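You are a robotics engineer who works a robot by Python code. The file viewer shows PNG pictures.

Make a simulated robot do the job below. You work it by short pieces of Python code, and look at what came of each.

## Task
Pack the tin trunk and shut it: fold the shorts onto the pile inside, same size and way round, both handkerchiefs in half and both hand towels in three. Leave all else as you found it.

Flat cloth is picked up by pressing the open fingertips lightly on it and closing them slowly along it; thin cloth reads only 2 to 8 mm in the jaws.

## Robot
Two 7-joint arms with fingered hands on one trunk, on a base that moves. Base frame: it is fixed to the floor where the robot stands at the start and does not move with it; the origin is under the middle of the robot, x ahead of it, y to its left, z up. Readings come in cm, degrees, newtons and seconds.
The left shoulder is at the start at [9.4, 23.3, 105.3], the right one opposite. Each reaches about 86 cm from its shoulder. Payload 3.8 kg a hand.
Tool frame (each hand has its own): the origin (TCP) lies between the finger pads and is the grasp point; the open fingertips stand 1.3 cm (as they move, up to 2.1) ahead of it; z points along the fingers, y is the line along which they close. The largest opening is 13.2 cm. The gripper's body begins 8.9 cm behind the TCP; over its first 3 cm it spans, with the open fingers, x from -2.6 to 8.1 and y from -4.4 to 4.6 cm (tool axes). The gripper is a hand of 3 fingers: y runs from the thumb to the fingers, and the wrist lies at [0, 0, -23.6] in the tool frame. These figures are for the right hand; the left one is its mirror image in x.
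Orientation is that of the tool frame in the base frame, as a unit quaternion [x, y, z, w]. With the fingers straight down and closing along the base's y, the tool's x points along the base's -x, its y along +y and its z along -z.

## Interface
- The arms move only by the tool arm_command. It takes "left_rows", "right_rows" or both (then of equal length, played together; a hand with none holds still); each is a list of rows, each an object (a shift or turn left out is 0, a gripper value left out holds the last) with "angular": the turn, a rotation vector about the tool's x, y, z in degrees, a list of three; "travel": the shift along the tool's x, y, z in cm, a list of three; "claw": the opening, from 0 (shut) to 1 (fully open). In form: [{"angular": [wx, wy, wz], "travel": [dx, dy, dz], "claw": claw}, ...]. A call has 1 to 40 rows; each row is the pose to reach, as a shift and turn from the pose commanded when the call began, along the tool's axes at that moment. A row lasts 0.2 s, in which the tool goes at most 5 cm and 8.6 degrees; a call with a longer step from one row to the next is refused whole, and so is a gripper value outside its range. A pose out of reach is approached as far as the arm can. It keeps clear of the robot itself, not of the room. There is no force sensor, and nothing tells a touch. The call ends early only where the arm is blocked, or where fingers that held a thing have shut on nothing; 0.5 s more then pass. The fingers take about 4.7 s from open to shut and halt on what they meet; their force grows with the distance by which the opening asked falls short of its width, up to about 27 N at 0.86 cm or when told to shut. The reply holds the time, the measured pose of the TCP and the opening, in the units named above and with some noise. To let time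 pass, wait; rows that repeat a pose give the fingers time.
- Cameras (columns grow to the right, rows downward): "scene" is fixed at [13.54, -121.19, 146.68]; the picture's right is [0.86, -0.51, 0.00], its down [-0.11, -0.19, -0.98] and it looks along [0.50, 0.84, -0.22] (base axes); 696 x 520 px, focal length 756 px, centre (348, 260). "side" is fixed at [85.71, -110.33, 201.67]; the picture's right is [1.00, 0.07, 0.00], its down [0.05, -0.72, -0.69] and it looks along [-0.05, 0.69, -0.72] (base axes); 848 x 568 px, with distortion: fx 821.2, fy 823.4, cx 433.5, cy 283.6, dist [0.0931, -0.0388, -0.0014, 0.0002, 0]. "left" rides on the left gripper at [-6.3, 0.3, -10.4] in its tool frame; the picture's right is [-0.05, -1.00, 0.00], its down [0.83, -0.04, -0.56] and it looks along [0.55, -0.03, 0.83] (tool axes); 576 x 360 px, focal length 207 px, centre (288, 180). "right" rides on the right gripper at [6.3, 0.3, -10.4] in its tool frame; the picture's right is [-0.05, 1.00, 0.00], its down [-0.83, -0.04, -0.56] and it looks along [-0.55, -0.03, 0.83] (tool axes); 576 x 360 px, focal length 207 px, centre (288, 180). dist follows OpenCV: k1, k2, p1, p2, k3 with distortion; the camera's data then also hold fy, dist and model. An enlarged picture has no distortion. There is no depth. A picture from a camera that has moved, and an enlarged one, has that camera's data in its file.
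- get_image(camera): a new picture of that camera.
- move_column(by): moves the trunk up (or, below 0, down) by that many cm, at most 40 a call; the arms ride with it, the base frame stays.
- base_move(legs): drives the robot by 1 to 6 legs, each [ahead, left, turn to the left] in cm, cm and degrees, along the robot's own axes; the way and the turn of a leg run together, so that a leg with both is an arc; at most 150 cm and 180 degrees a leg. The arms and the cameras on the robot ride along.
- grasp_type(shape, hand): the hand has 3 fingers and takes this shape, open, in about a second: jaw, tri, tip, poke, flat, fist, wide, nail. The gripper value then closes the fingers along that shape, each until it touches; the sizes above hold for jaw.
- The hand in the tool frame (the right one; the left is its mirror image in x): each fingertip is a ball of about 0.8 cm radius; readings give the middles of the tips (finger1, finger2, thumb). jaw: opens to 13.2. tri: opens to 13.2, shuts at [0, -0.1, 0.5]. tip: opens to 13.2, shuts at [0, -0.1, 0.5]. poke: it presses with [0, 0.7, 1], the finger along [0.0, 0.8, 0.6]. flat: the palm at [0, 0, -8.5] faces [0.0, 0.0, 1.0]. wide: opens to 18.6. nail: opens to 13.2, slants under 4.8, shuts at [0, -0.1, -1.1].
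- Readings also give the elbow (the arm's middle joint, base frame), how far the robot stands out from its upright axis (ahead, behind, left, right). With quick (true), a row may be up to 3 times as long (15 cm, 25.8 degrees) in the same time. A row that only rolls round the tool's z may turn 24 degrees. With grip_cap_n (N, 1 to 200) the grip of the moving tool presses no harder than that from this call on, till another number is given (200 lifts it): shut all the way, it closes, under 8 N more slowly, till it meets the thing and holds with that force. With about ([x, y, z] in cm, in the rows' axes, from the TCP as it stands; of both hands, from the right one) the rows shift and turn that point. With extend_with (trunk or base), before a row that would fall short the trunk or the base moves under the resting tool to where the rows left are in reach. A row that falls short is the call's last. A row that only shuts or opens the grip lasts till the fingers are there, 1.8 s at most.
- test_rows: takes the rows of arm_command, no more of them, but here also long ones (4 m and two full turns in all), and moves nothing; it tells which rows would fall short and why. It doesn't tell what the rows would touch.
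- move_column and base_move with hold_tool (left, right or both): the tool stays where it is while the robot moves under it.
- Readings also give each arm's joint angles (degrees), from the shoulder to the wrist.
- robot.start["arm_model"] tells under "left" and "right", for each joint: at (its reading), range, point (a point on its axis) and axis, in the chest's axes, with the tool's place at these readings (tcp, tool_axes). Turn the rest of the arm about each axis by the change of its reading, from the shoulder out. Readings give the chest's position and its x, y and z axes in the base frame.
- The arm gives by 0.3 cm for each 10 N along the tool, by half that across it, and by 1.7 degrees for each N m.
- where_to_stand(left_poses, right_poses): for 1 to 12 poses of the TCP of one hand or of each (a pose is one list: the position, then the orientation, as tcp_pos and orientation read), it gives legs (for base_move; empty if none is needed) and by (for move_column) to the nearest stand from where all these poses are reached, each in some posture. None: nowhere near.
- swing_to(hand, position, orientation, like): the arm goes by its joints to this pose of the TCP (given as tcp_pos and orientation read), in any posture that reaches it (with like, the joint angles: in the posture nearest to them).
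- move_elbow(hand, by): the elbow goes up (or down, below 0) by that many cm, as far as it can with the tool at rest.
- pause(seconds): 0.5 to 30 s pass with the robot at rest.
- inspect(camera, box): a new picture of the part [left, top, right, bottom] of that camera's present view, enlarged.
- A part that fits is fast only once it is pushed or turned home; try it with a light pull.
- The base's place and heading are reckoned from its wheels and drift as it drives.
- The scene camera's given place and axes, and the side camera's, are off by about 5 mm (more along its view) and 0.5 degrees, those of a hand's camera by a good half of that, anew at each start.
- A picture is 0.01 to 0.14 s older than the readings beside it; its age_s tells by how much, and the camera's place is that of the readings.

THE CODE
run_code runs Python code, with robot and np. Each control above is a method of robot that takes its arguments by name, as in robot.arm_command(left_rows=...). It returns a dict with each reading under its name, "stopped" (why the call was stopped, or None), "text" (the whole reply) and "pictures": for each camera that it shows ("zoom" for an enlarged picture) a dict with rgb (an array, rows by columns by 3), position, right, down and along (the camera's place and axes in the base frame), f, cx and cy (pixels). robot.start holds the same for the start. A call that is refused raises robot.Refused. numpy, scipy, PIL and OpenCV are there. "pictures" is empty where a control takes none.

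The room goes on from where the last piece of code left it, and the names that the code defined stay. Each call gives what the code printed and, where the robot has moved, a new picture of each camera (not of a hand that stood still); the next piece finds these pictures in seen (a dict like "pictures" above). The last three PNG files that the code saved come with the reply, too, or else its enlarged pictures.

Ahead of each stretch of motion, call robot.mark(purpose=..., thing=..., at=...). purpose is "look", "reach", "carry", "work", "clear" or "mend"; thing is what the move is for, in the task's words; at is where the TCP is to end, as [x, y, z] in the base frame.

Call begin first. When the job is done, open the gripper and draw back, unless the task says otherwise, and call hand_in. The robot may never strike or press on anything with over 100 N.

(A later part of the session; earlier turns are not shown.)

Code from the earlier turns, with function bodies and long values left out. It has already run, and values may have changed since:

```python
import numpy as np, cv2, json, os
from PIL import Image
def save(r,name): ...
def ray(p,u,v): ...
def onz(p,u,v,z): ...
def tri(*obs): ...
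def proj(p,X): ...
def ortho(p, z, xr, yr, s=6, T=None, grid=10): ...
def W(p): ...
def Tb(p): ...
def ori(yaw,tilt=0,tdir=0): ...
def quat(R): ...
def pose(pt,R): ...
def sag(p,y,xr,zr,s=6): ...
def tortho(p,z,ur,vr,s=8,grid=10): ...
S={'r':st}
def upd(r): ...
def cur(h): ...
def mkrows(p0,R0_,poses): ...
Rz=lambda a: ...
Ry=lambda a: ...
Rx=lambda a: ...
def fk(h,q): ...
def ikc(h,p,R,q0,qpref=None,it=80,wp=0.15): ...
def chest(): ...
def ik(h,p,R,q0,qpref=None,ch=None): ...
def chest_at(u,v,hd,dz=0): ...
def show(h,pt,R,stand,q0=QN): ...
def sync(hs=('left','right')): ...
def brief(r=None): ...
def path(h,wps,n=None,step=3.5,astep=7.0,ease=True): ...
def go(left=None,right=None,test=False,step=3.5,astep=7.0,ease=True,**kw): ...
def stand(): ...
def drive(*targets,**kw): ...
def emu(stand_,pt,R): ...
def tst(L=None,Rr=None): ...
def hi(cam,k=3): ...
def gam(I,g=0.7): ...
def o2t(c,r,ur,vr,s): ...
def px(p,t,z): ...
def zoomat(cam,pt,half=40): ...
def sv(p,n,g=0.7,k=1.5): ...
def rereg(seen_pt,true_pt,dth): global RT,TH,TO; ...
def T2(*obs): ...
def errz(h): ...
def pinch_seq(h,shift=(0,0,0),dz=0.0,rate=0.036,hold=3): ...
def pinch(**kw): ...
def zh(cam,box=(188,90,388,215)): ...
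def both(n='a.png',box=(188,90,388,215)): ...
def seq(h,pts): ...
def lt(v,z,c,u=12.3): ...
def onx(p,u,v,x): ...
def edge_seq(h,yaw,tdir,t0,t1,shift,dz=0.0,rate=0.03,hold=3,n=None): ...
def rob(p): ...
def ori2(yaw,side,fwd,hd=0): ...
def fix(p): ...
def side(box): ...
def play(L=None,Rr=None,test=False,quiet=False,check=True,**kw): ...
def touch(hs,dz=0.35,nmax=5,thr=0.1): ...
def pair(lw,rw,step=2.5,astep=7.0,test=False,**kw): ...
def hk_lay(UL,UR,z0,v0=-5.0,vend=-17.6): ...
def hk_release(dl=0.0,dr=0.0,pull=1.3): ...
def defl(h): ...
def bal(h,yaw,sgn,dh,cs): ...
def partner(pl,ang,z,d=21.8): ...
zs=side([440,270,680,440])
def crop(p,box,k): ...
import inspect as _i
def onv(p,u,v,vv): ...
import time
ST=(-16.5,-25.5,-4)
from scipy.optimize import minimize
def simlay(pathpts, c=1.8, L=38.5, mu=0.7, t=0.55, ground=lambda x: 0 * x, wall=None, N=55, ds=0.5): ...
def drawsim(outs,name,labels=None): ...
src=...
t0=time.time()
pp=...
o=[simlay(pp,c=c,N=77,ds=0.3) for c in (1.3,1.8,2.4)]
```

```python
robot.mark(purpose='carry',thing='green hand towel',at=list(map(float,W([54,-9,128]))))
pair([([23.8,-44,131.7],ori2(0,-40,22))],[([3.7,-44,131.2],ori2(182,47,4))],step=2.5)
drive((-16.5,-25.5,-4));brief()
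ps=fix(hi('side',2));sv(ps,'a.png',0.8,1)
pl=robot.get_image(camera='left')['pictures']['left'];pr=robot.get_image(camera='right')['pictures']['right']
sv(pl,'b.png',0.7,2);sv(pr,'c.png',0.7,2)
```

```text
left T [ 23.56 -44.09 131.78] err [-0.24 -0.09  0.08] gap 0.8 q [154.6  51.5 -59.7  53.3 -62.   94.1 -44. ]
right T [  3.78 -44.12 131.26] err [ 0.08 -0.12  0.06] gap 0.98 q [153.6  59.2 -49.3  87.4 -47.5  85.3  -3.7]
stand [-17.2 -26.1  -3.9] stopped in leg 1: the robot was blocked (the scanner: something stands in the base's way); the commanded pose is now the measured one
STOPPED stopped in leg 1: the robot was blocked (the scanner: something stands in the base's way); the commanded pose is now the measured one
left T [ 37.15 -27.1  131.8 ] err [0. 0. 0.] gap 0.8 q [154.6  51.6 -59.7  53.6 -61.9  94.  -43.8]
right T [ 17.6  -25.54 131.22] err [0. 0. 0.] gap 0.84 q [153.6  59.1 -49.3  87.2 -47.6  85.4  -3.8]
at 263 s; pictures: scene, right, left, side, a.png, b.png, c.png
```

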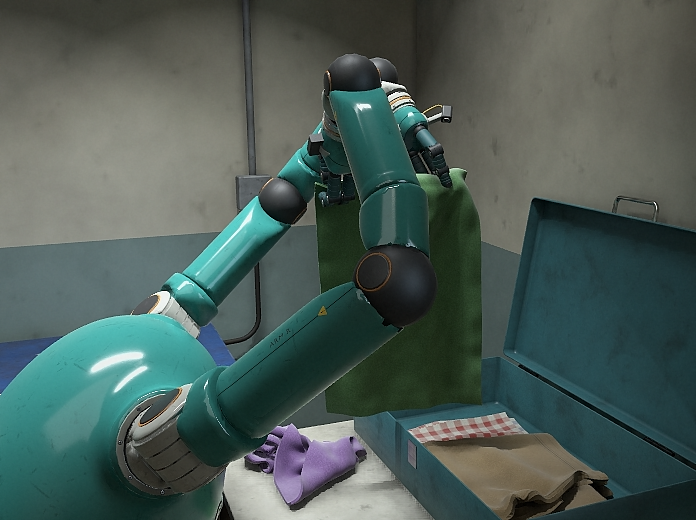

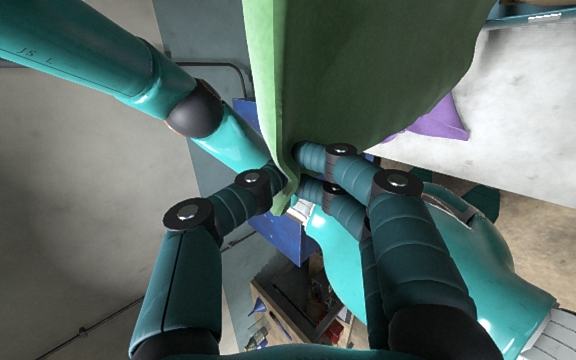

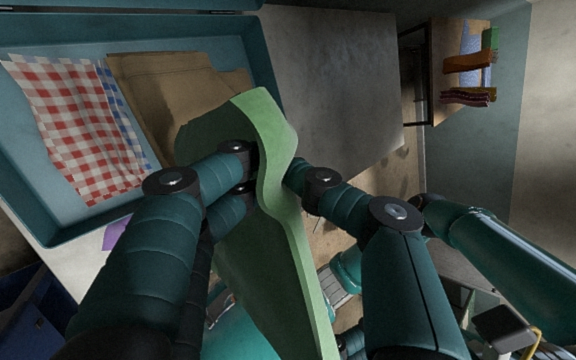

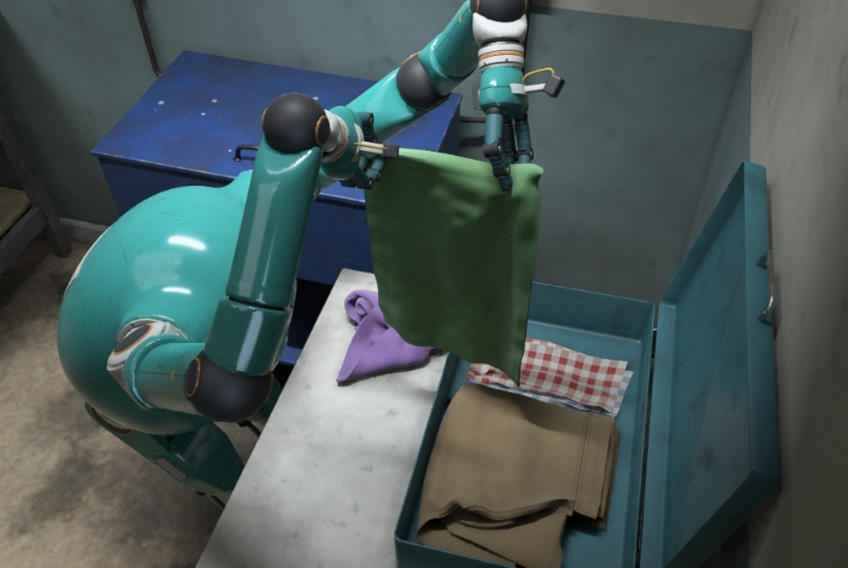

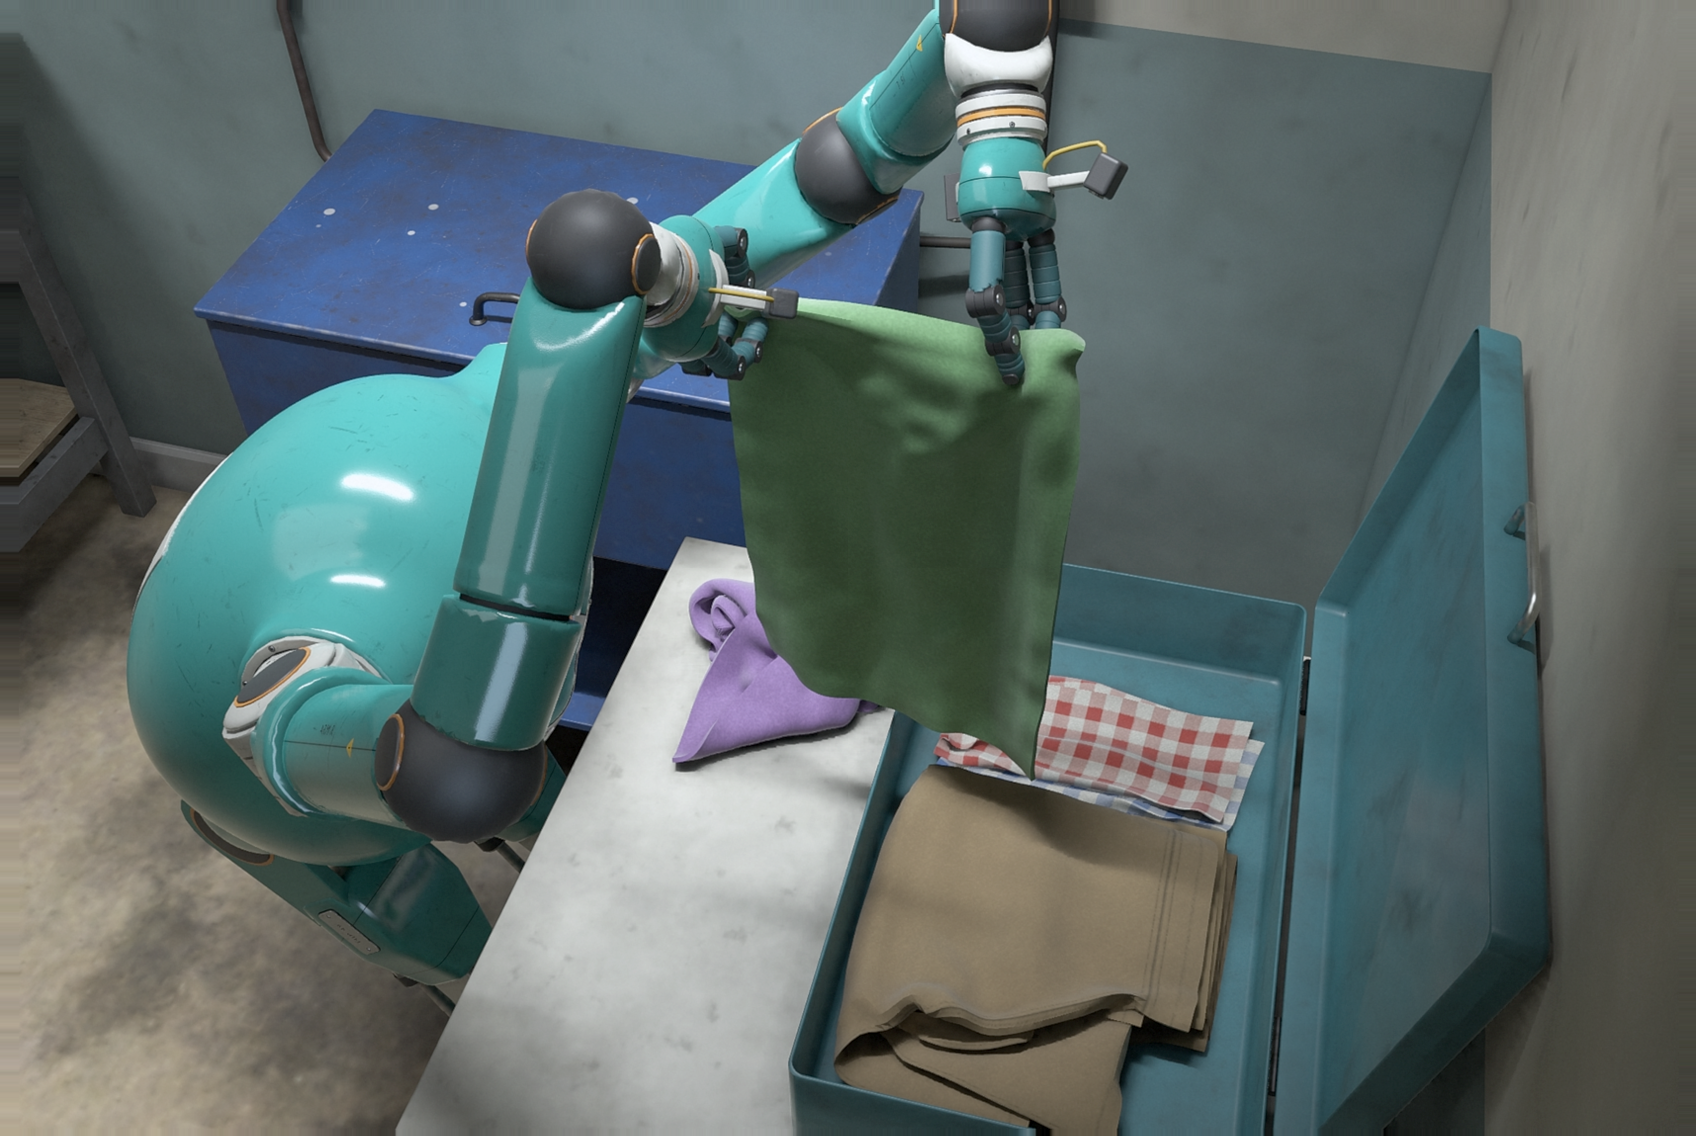

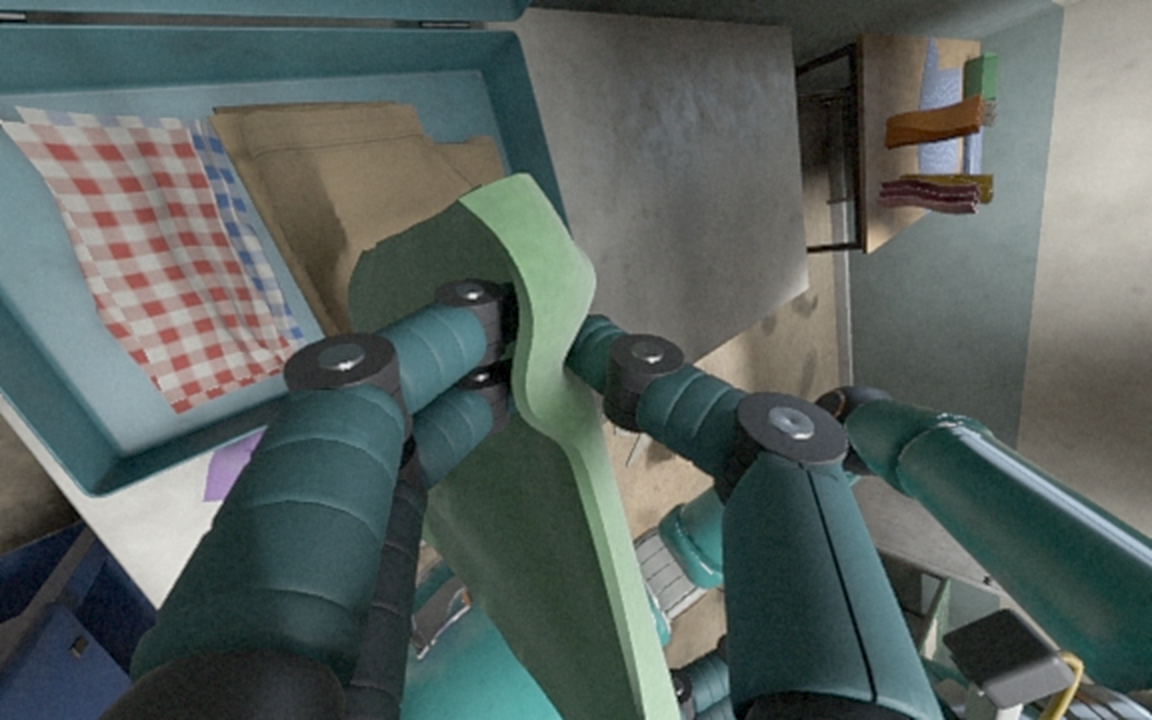

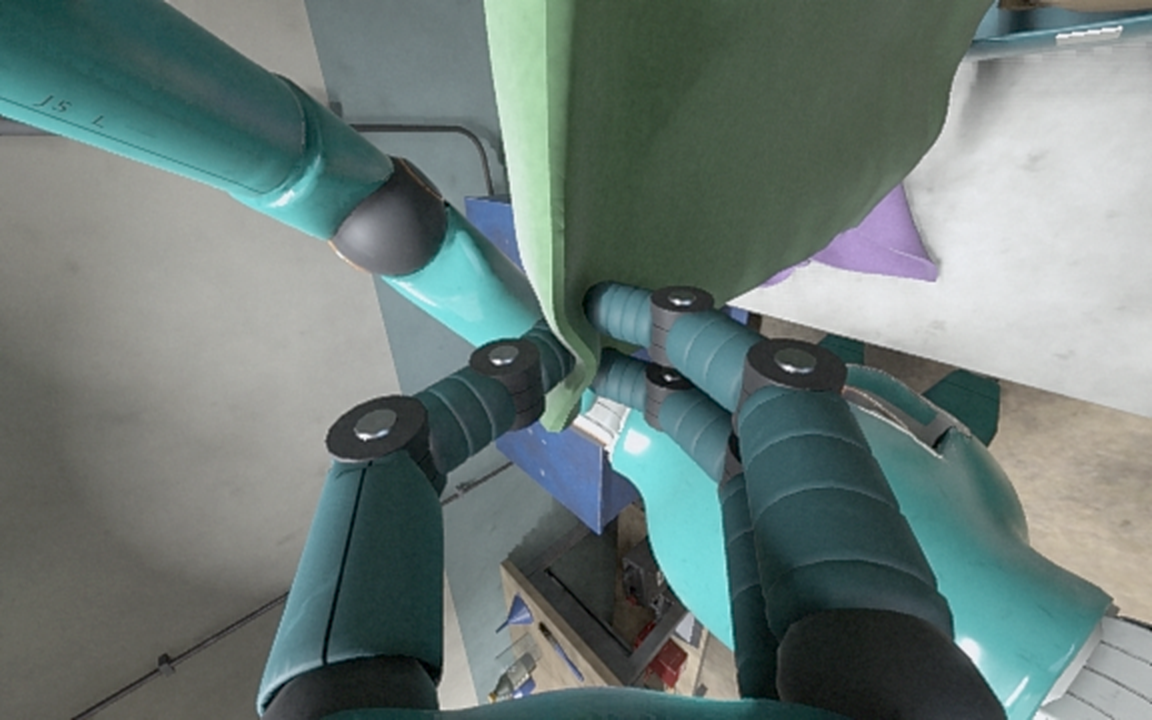

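```python
pL=hi('left',3)
I=tortho(pL,91,(20,70),(-65,5),14,5);gam(I,0.7).save('a.png')
I=tortho(pL,81,(20,70),(-65,5),14,5);gam(I,0.7).save('b.png')
pc=fix(hi('scene',2))
print(Tb(onz(pL,93*1.5,494*1.5,91)),Tb(onz(pL,517*1.5,32*1.5,91)),Tb(onz(pL,807*1.5,289*1.5,80)),Tb(onz(pL,791*1.5,27*1.5,80)))
print(Tb(onz(pr,730/2,304/2,80)),Tb(onz(pr,1150/2,415/2,80)))
sv(pc,'c.png',0.8,1)
```

```text
[29.6 -4.3 91. ] [ 63.  -59.8  91. ] [  -2.3 -156.8   80. ] [  70.1 -159.2   80. ]
[-0.2 -4.8 80. ] [ -0.3 -45.9  80. ]
at 263 s; pictures: a.png, b.png, c.png
```

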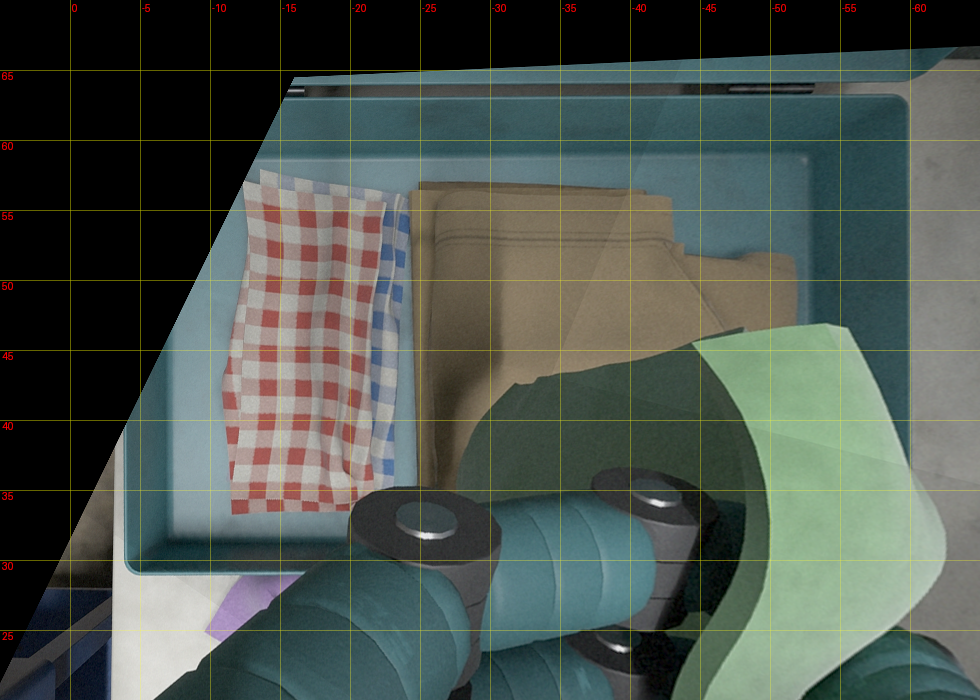

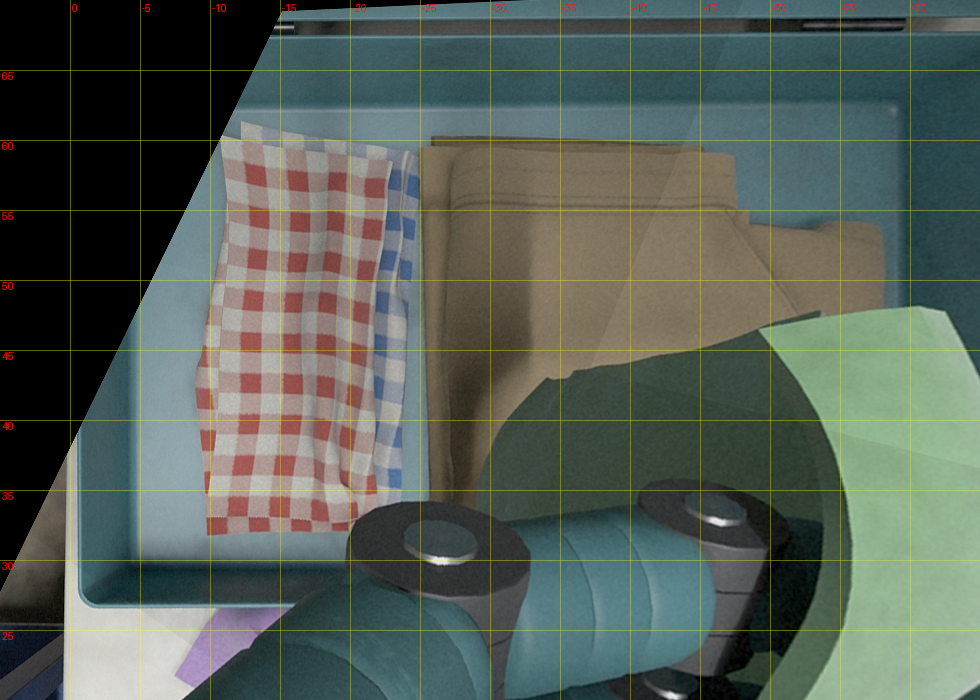

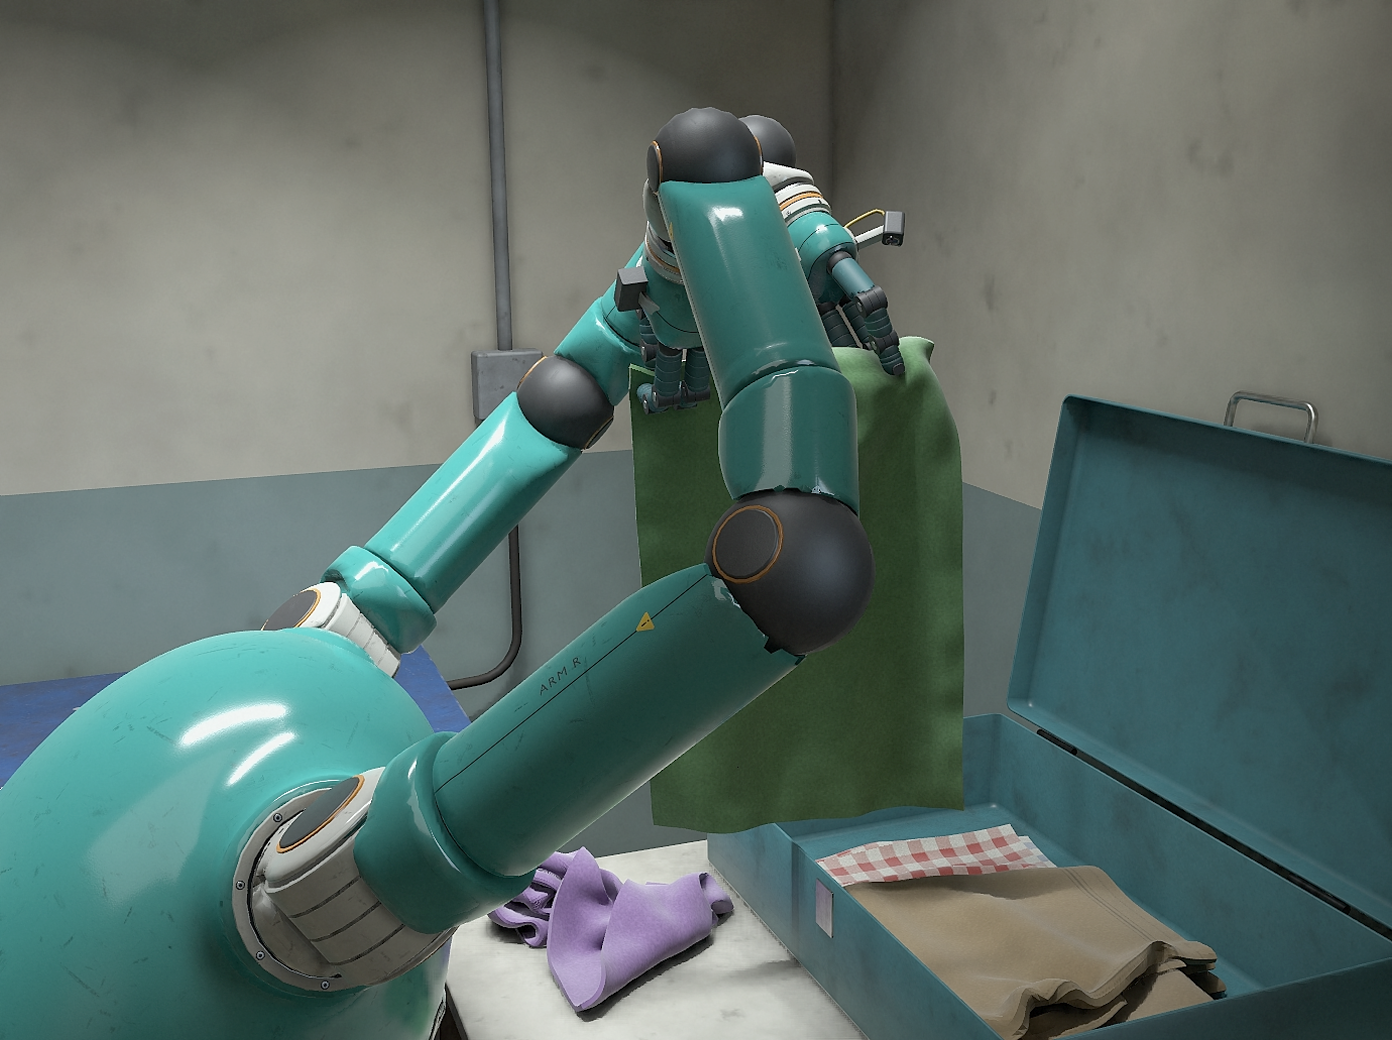

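```python
rereg((29.1,-4.0),(29.3,-3.0),0)
ps=fix(hi('side',2));pc=fix(hi('scene',2))
T2((ps,1032,778),(pc,963,808));T2((ps,756,611),(pc,653,824));T2((ps,1085,343),(pc,934,345))
brief()
```

```text
stand [-17.  -25.1  -3.9]
[ 41.71 -32.18  94.96] [0.06, 0.06]
[ 16.19 -21.98  94.49] [1.92, 1.92]
[ 41.21 -25.04 133.3 ] [0.24, 0.24]
STOPPED stopped in leg 1: the robot was blocked (the scanner: something stands in the base's way); the commanded pose is now the measured one
left T [ 37.35 -26.1  131.8 ] err [0. 0. 0.] gap 0.8 q [154.6  51.6 -59.7  53.6 -61.9  94.  -43.8]
right T [ 17.8  -24.54 131.22] err [0. 0. 0.] gap 0.84 q [153.6  59.1 -49.3  87.2 -47.6  85.4  -3.8]
at 263 s; pictures: 572_zoom.png, 573_zoom.png, 574_zoom.png
```

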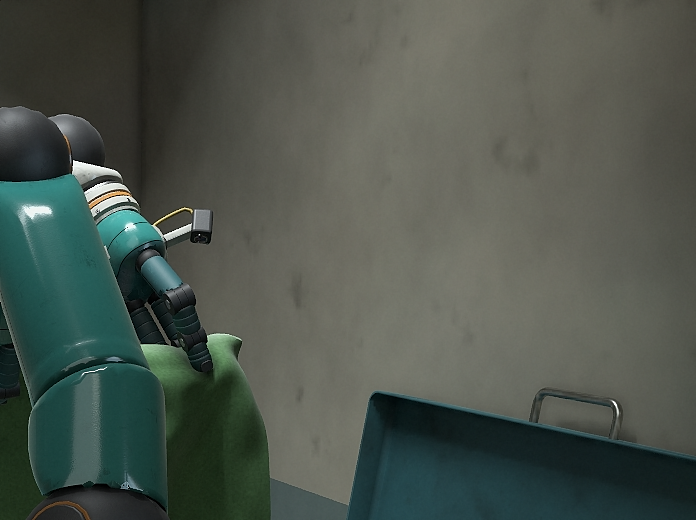

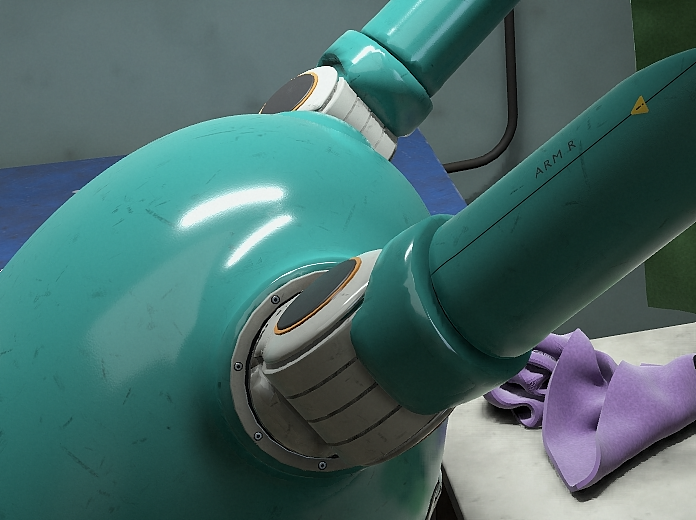

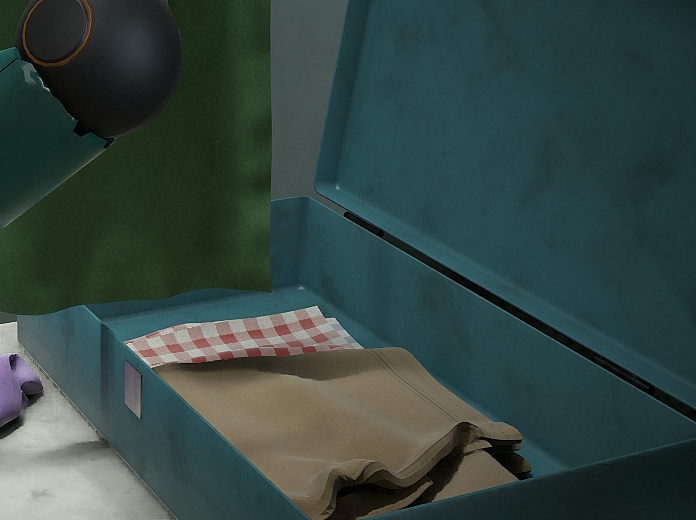

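```python
robot.mark(purpose='carry',thing='green hand towel',at=list(map(float,W([54,-7.5,123.5]))))
UL,UR=54.0,34.0
lw=[([46,-19,131.3],ori2(0,-18,36)),([UL-0.6,-12.5,130.3],ori2(0,3,47)),([UL,-11,126.5],ori2(0,8,44)),([UL,-7.5,123.2],ori2(0,10,42))]
rw=[([26.1,-18.3,130.8],ori2(182,48,9)),([UR-0.6,-12.5,129.8],ori2(181,48,17)),([UR,-11,126],ori2(180,44,15)),([UR,-7.5,122.7],ori2(180,42,14))]
r=pair(lw,rw,step=2.2,test=True)
```

```text
every row is in reach
at 263 s; pictures: scene, side
```

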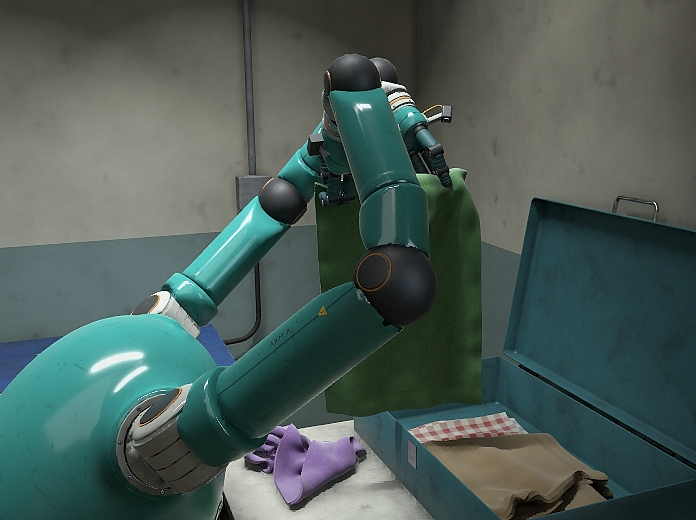

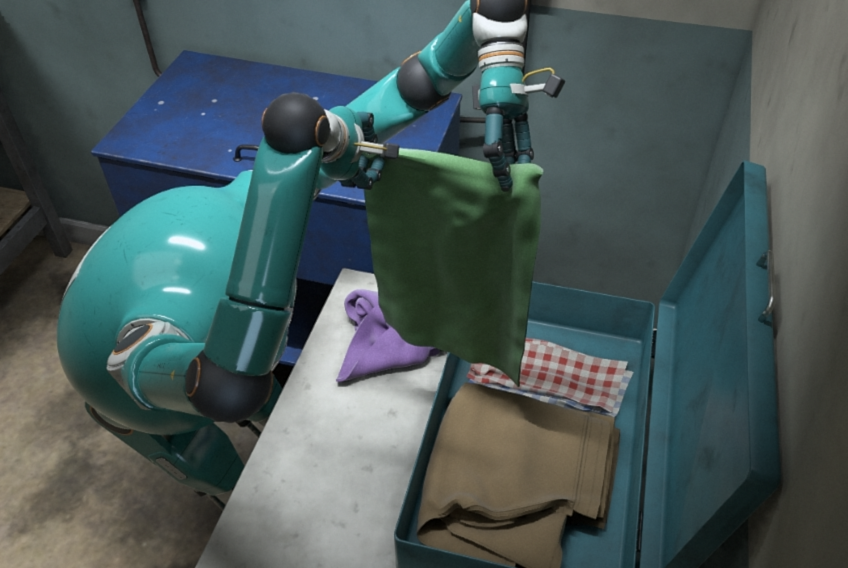

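```python
pair(lw,rw,step=2.2)
def look2(n1='a.png',n2='b.png',sb=(400,200,700,440),cb=(330,250,630,500)):
    global zs,zc
    zs=side(sb);zc=fix(robot.inspect(camera='scene',box=list(cb))['pictures']['zoom']);sv(zs,n1,0.7,1.3);sv(zc,n2,0.65,1.3)
look2()
```

```text
left T [ 53.91  -7.45 123.29] err [-0.09  0.05  0.09] gap 0.8 q [155.3  54.  -85.8  56.4 -99.8  92.9 -51. ]
right T [ 34.21  -7.55 122.65] err [ 0.21 -0.05 -0.05] gap 0.8 q [151.1  27.5 -60.3  54.4 -66.   78.2 -27.6]
at 267 s; pictures: scene, right, left, side, a.png, b.png
```

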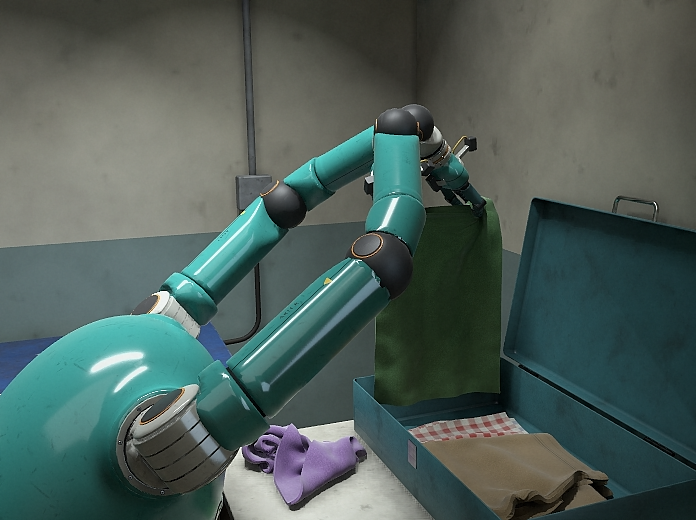

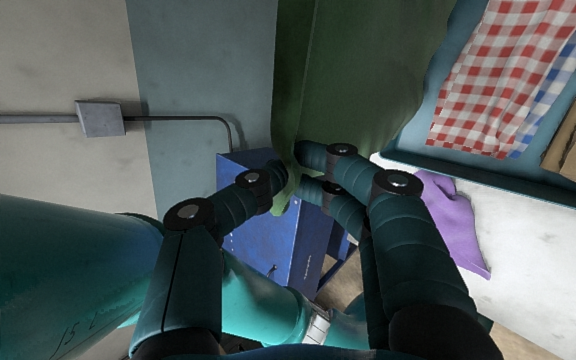

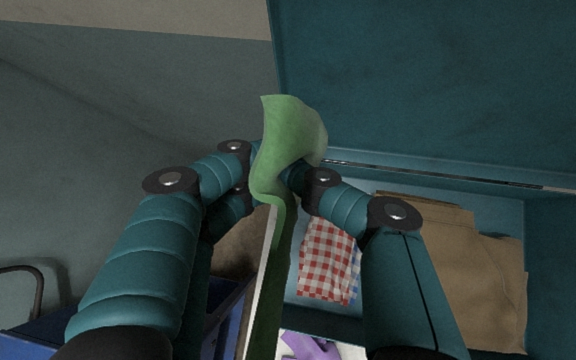

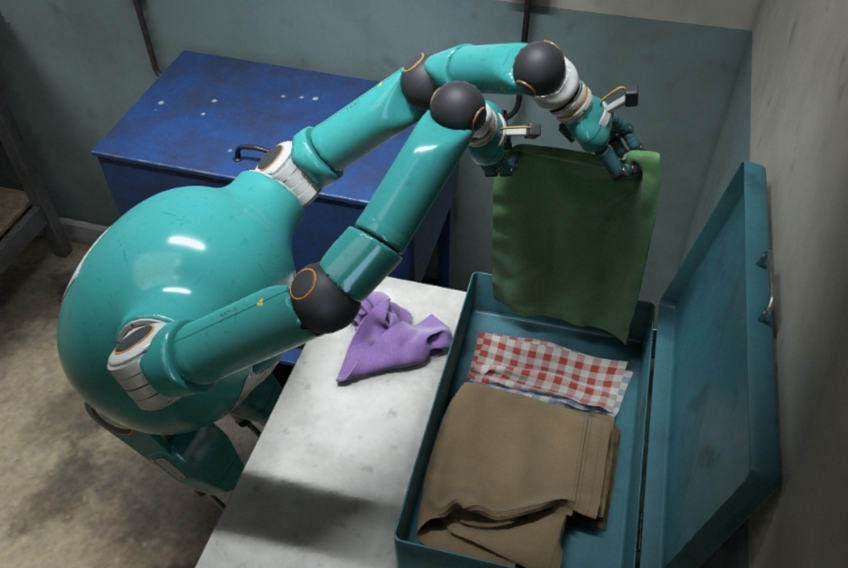

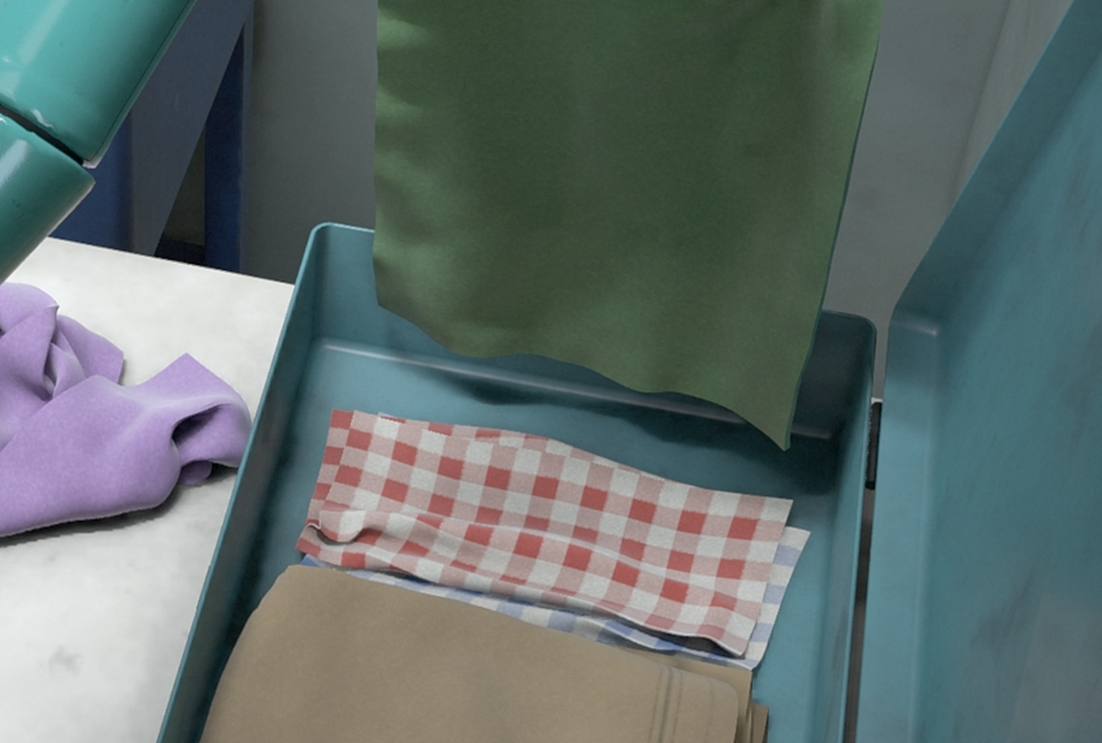

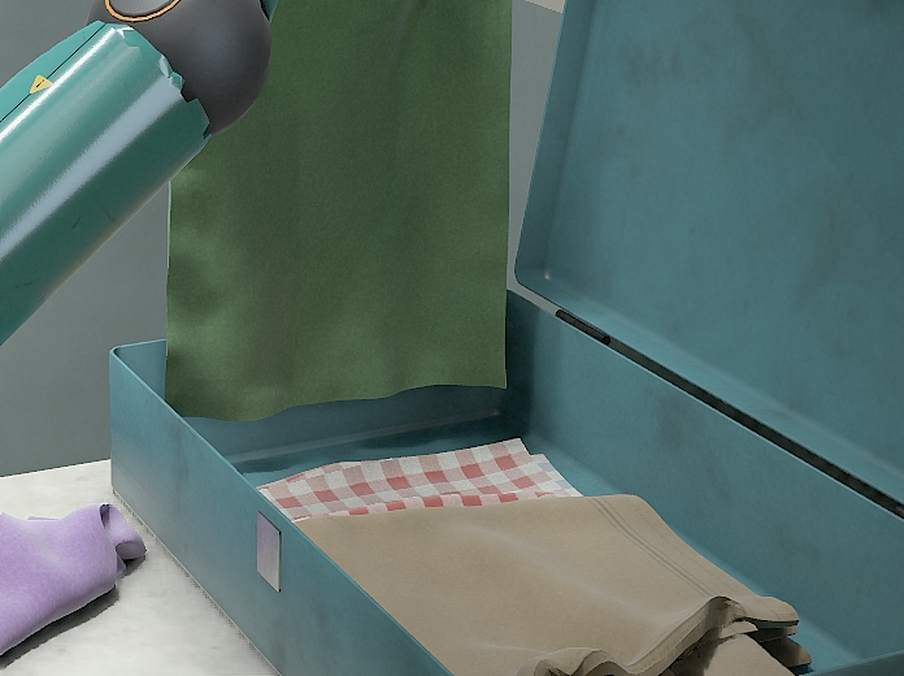

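```python
k=1.3
T2((zs,787/k,450/k),(zc,506/k,388/k));T2((zs,378/k,303/k),(zc,166/k,408/k));T2((zs,480/k,358/k),(zc,255/k,420/k));T2((zs,640/k,391/k),(zc,385/k,397/k))
print(T2((zs,793/k,500/k),(zc,520/k,437/k)))
```

```text
[ 58.43 -10.83  86.1 ] [0.17, 0.17]
[32.91 -5.48 86.11] [0.23, 0.23]
[39.58 -6.9  84.65] [0.09, 0.09]
[49.54 -8.17 85.66] [0.27, 0.27]
[ 59.51 -11.27  82.2 ] [0.25, 0.25]
[ 59.5 -11.3  82.2]
at 267 s; pictures: none, as the robot has not moved
```

```python
robot.mark(purpose='work',thing='green hand towel',at=list(map(float,W([54,-18.5,108.7]))))
def hands(pts,UL=54.0,UR=34.0,dzl=0.25,dzr=-0.25):
    lw=[([UL,v,z+dzl],ori2(0,ls,lf)) for v,z,ls,lf,rs,rf in pts];rw=[([UR,v,z+dzr],ori2(180,rs,rf)) for v,z,ls,lf,rs,rf in pts];return lw,rw
lw,rw=hands([(-5.8,120.2,10,40,41,12),(-6.3,118.3,10,39,40,11),(-10.3,116.3,8,37,37,8),(-13.3,113.8,5,35,33,5),(-18.5,108.5,0,31,26,0)])
pair(lw,rw,step=1.6);look2()
```

```text
left T [ 54.01 -18.45 108.82] err [0.01 0.05 0.07] gap 0.8 q [143.8  48.2 -84.1  63.1 -91.5  85.9 -40.2]
right T [ 34.07 -18.57 108.27] err [ 0.07 -0.07  0.02] gap 0.77 q [139.5  39.5 -66.8  72.9 -61.8  86.6 -22.4]
at 271 s; pictures: scene, right, left, side, a.png, b.png
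```

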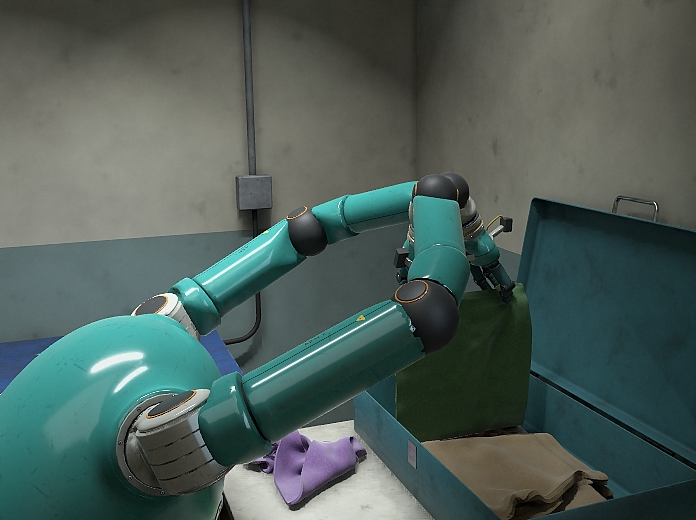

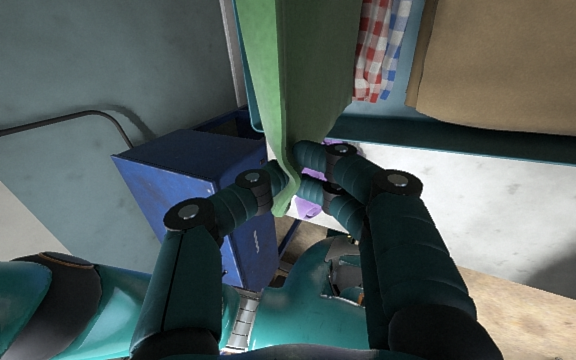

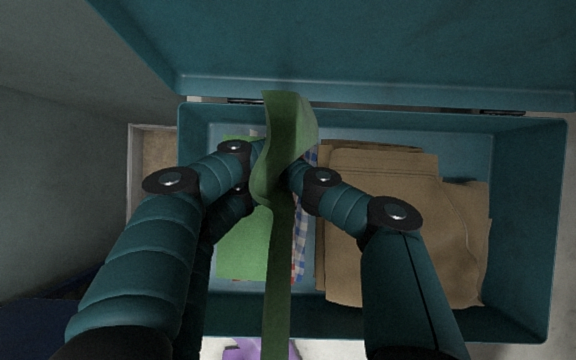

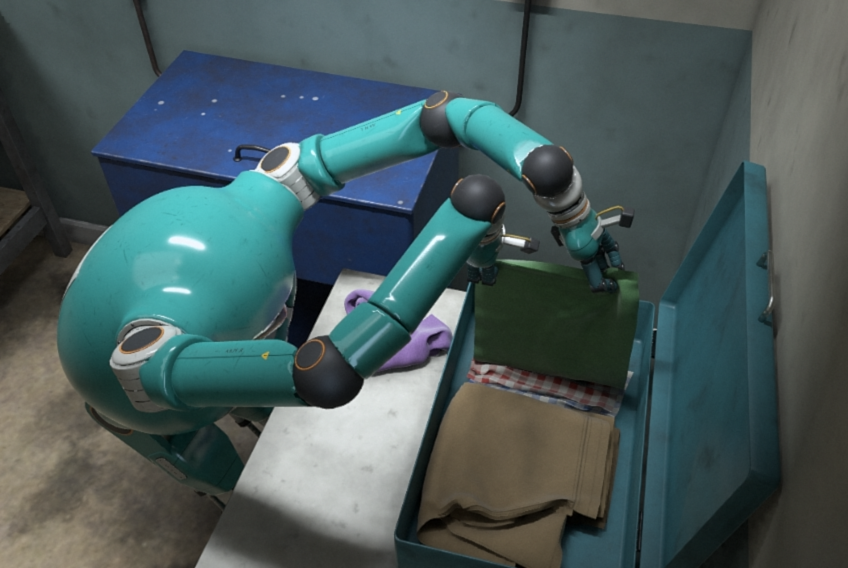

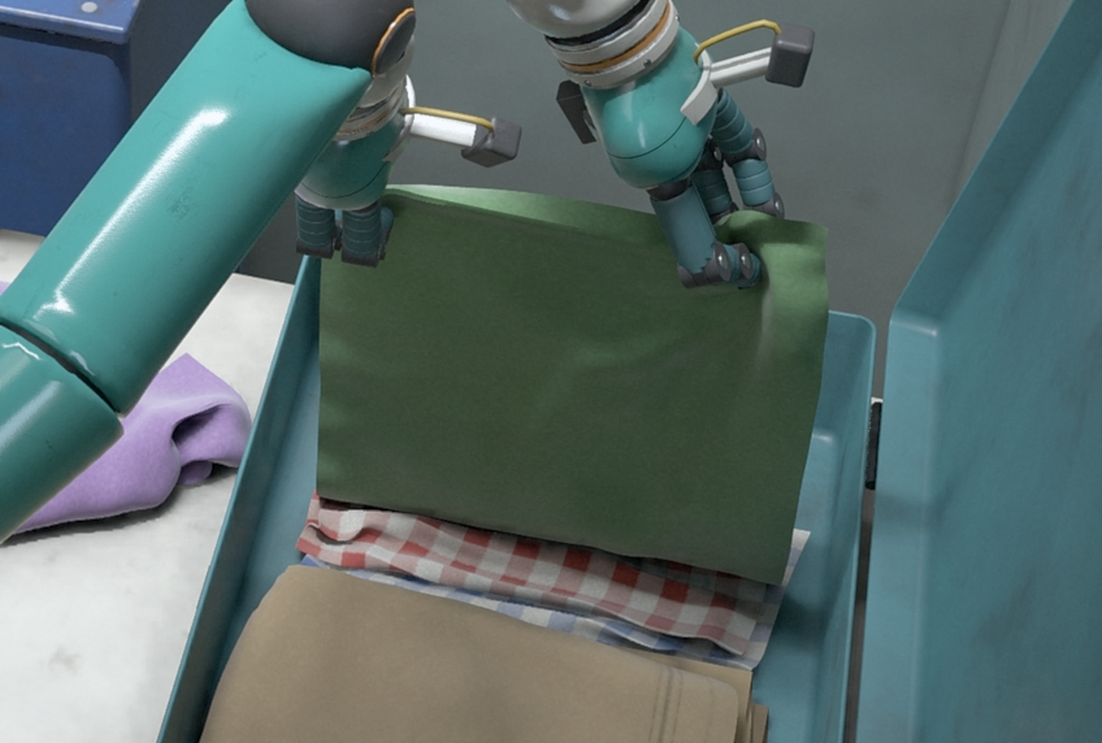

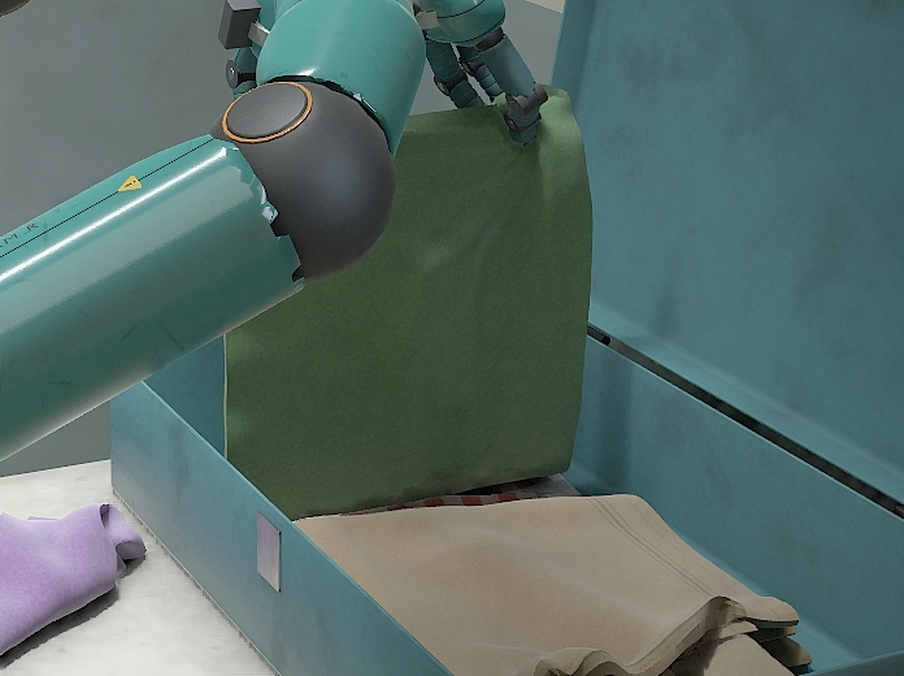

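```python
pL=hi('left',3);I=tortho(pL,81.5,(25,67),(-35,2),22,5);gam(I,0.6).save('a.png')
pR=hi('right',3);I=tortho(pR,82.5,(25,67),(-35,2),22,5);gam(I,0.6).save('b.png')
T2((zs,782/k,584/k),(zc,568/k,470/k))
```

```text
[ 59.49 -17.84  82.39] [0.27, 0.27]
at 272 s; pictures: a.png, b.png
```

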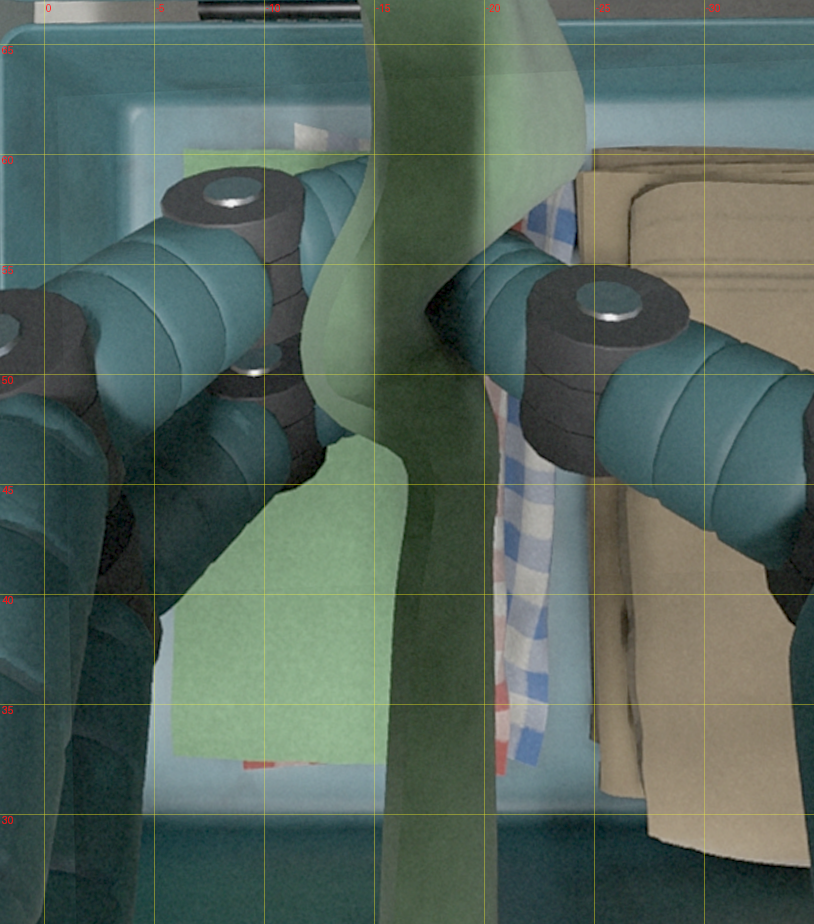

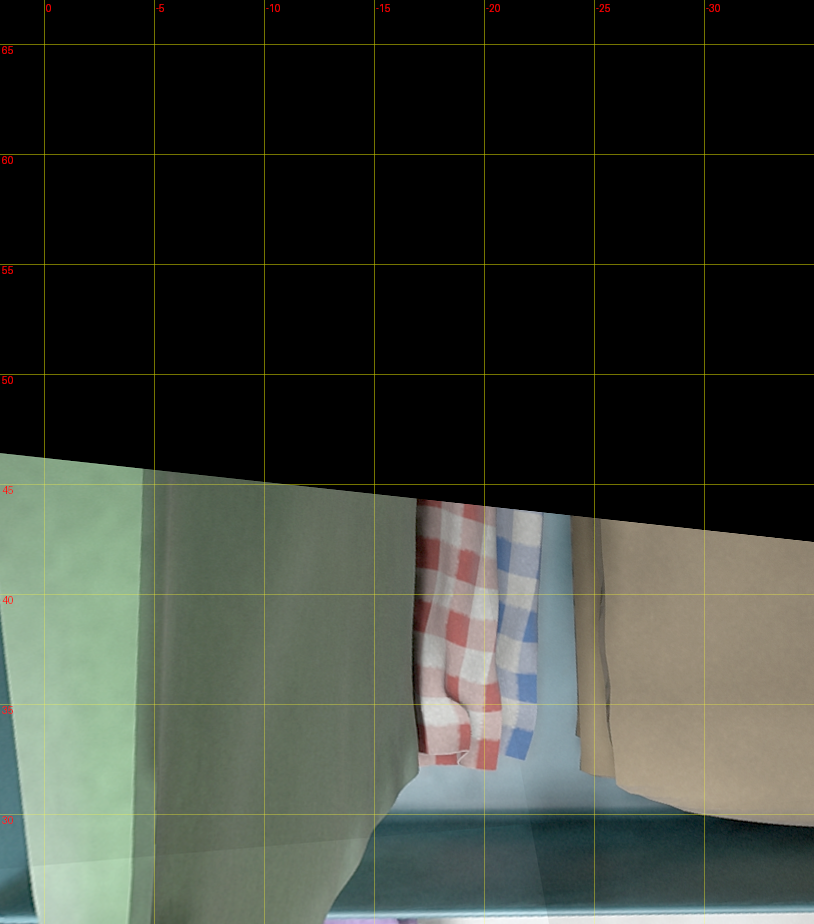

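```python
robot.mark(purpose='work',thing='green hand towel',at=list(map(float,W([54,-7,95.3]))))
lw,rw=hands([(-18.6,106.6,0,30,24,0),(-16.0,103.6,0,29,20,0),(-11.5,99.4,0,28,18,0),(-7.0,95.3,0,27,17,0)])
pair(lw,rw,step=1.6);look2()
pR=hi('right',3);I=tortho(pR,83,(25,67),(-35,2),22,5);gam(I,0.6).save('c.png')
```

```text
left T [53.97 -6.88 95.54] err [-0.03  0.12 -0.01] gap 0.77 q [129.1  66.5 -85.1  81.9 -94.4  75.  -40.3]
right T [34.   -6.97 95.09] err [-0.    0.03  0.04] gap 0.73 q [136.8  16.4 -75.3  59.1 -70.7  80.9 -20.7]
at 275 s; pictures: scene, right, left, side, a.png, b.png, c.png
```

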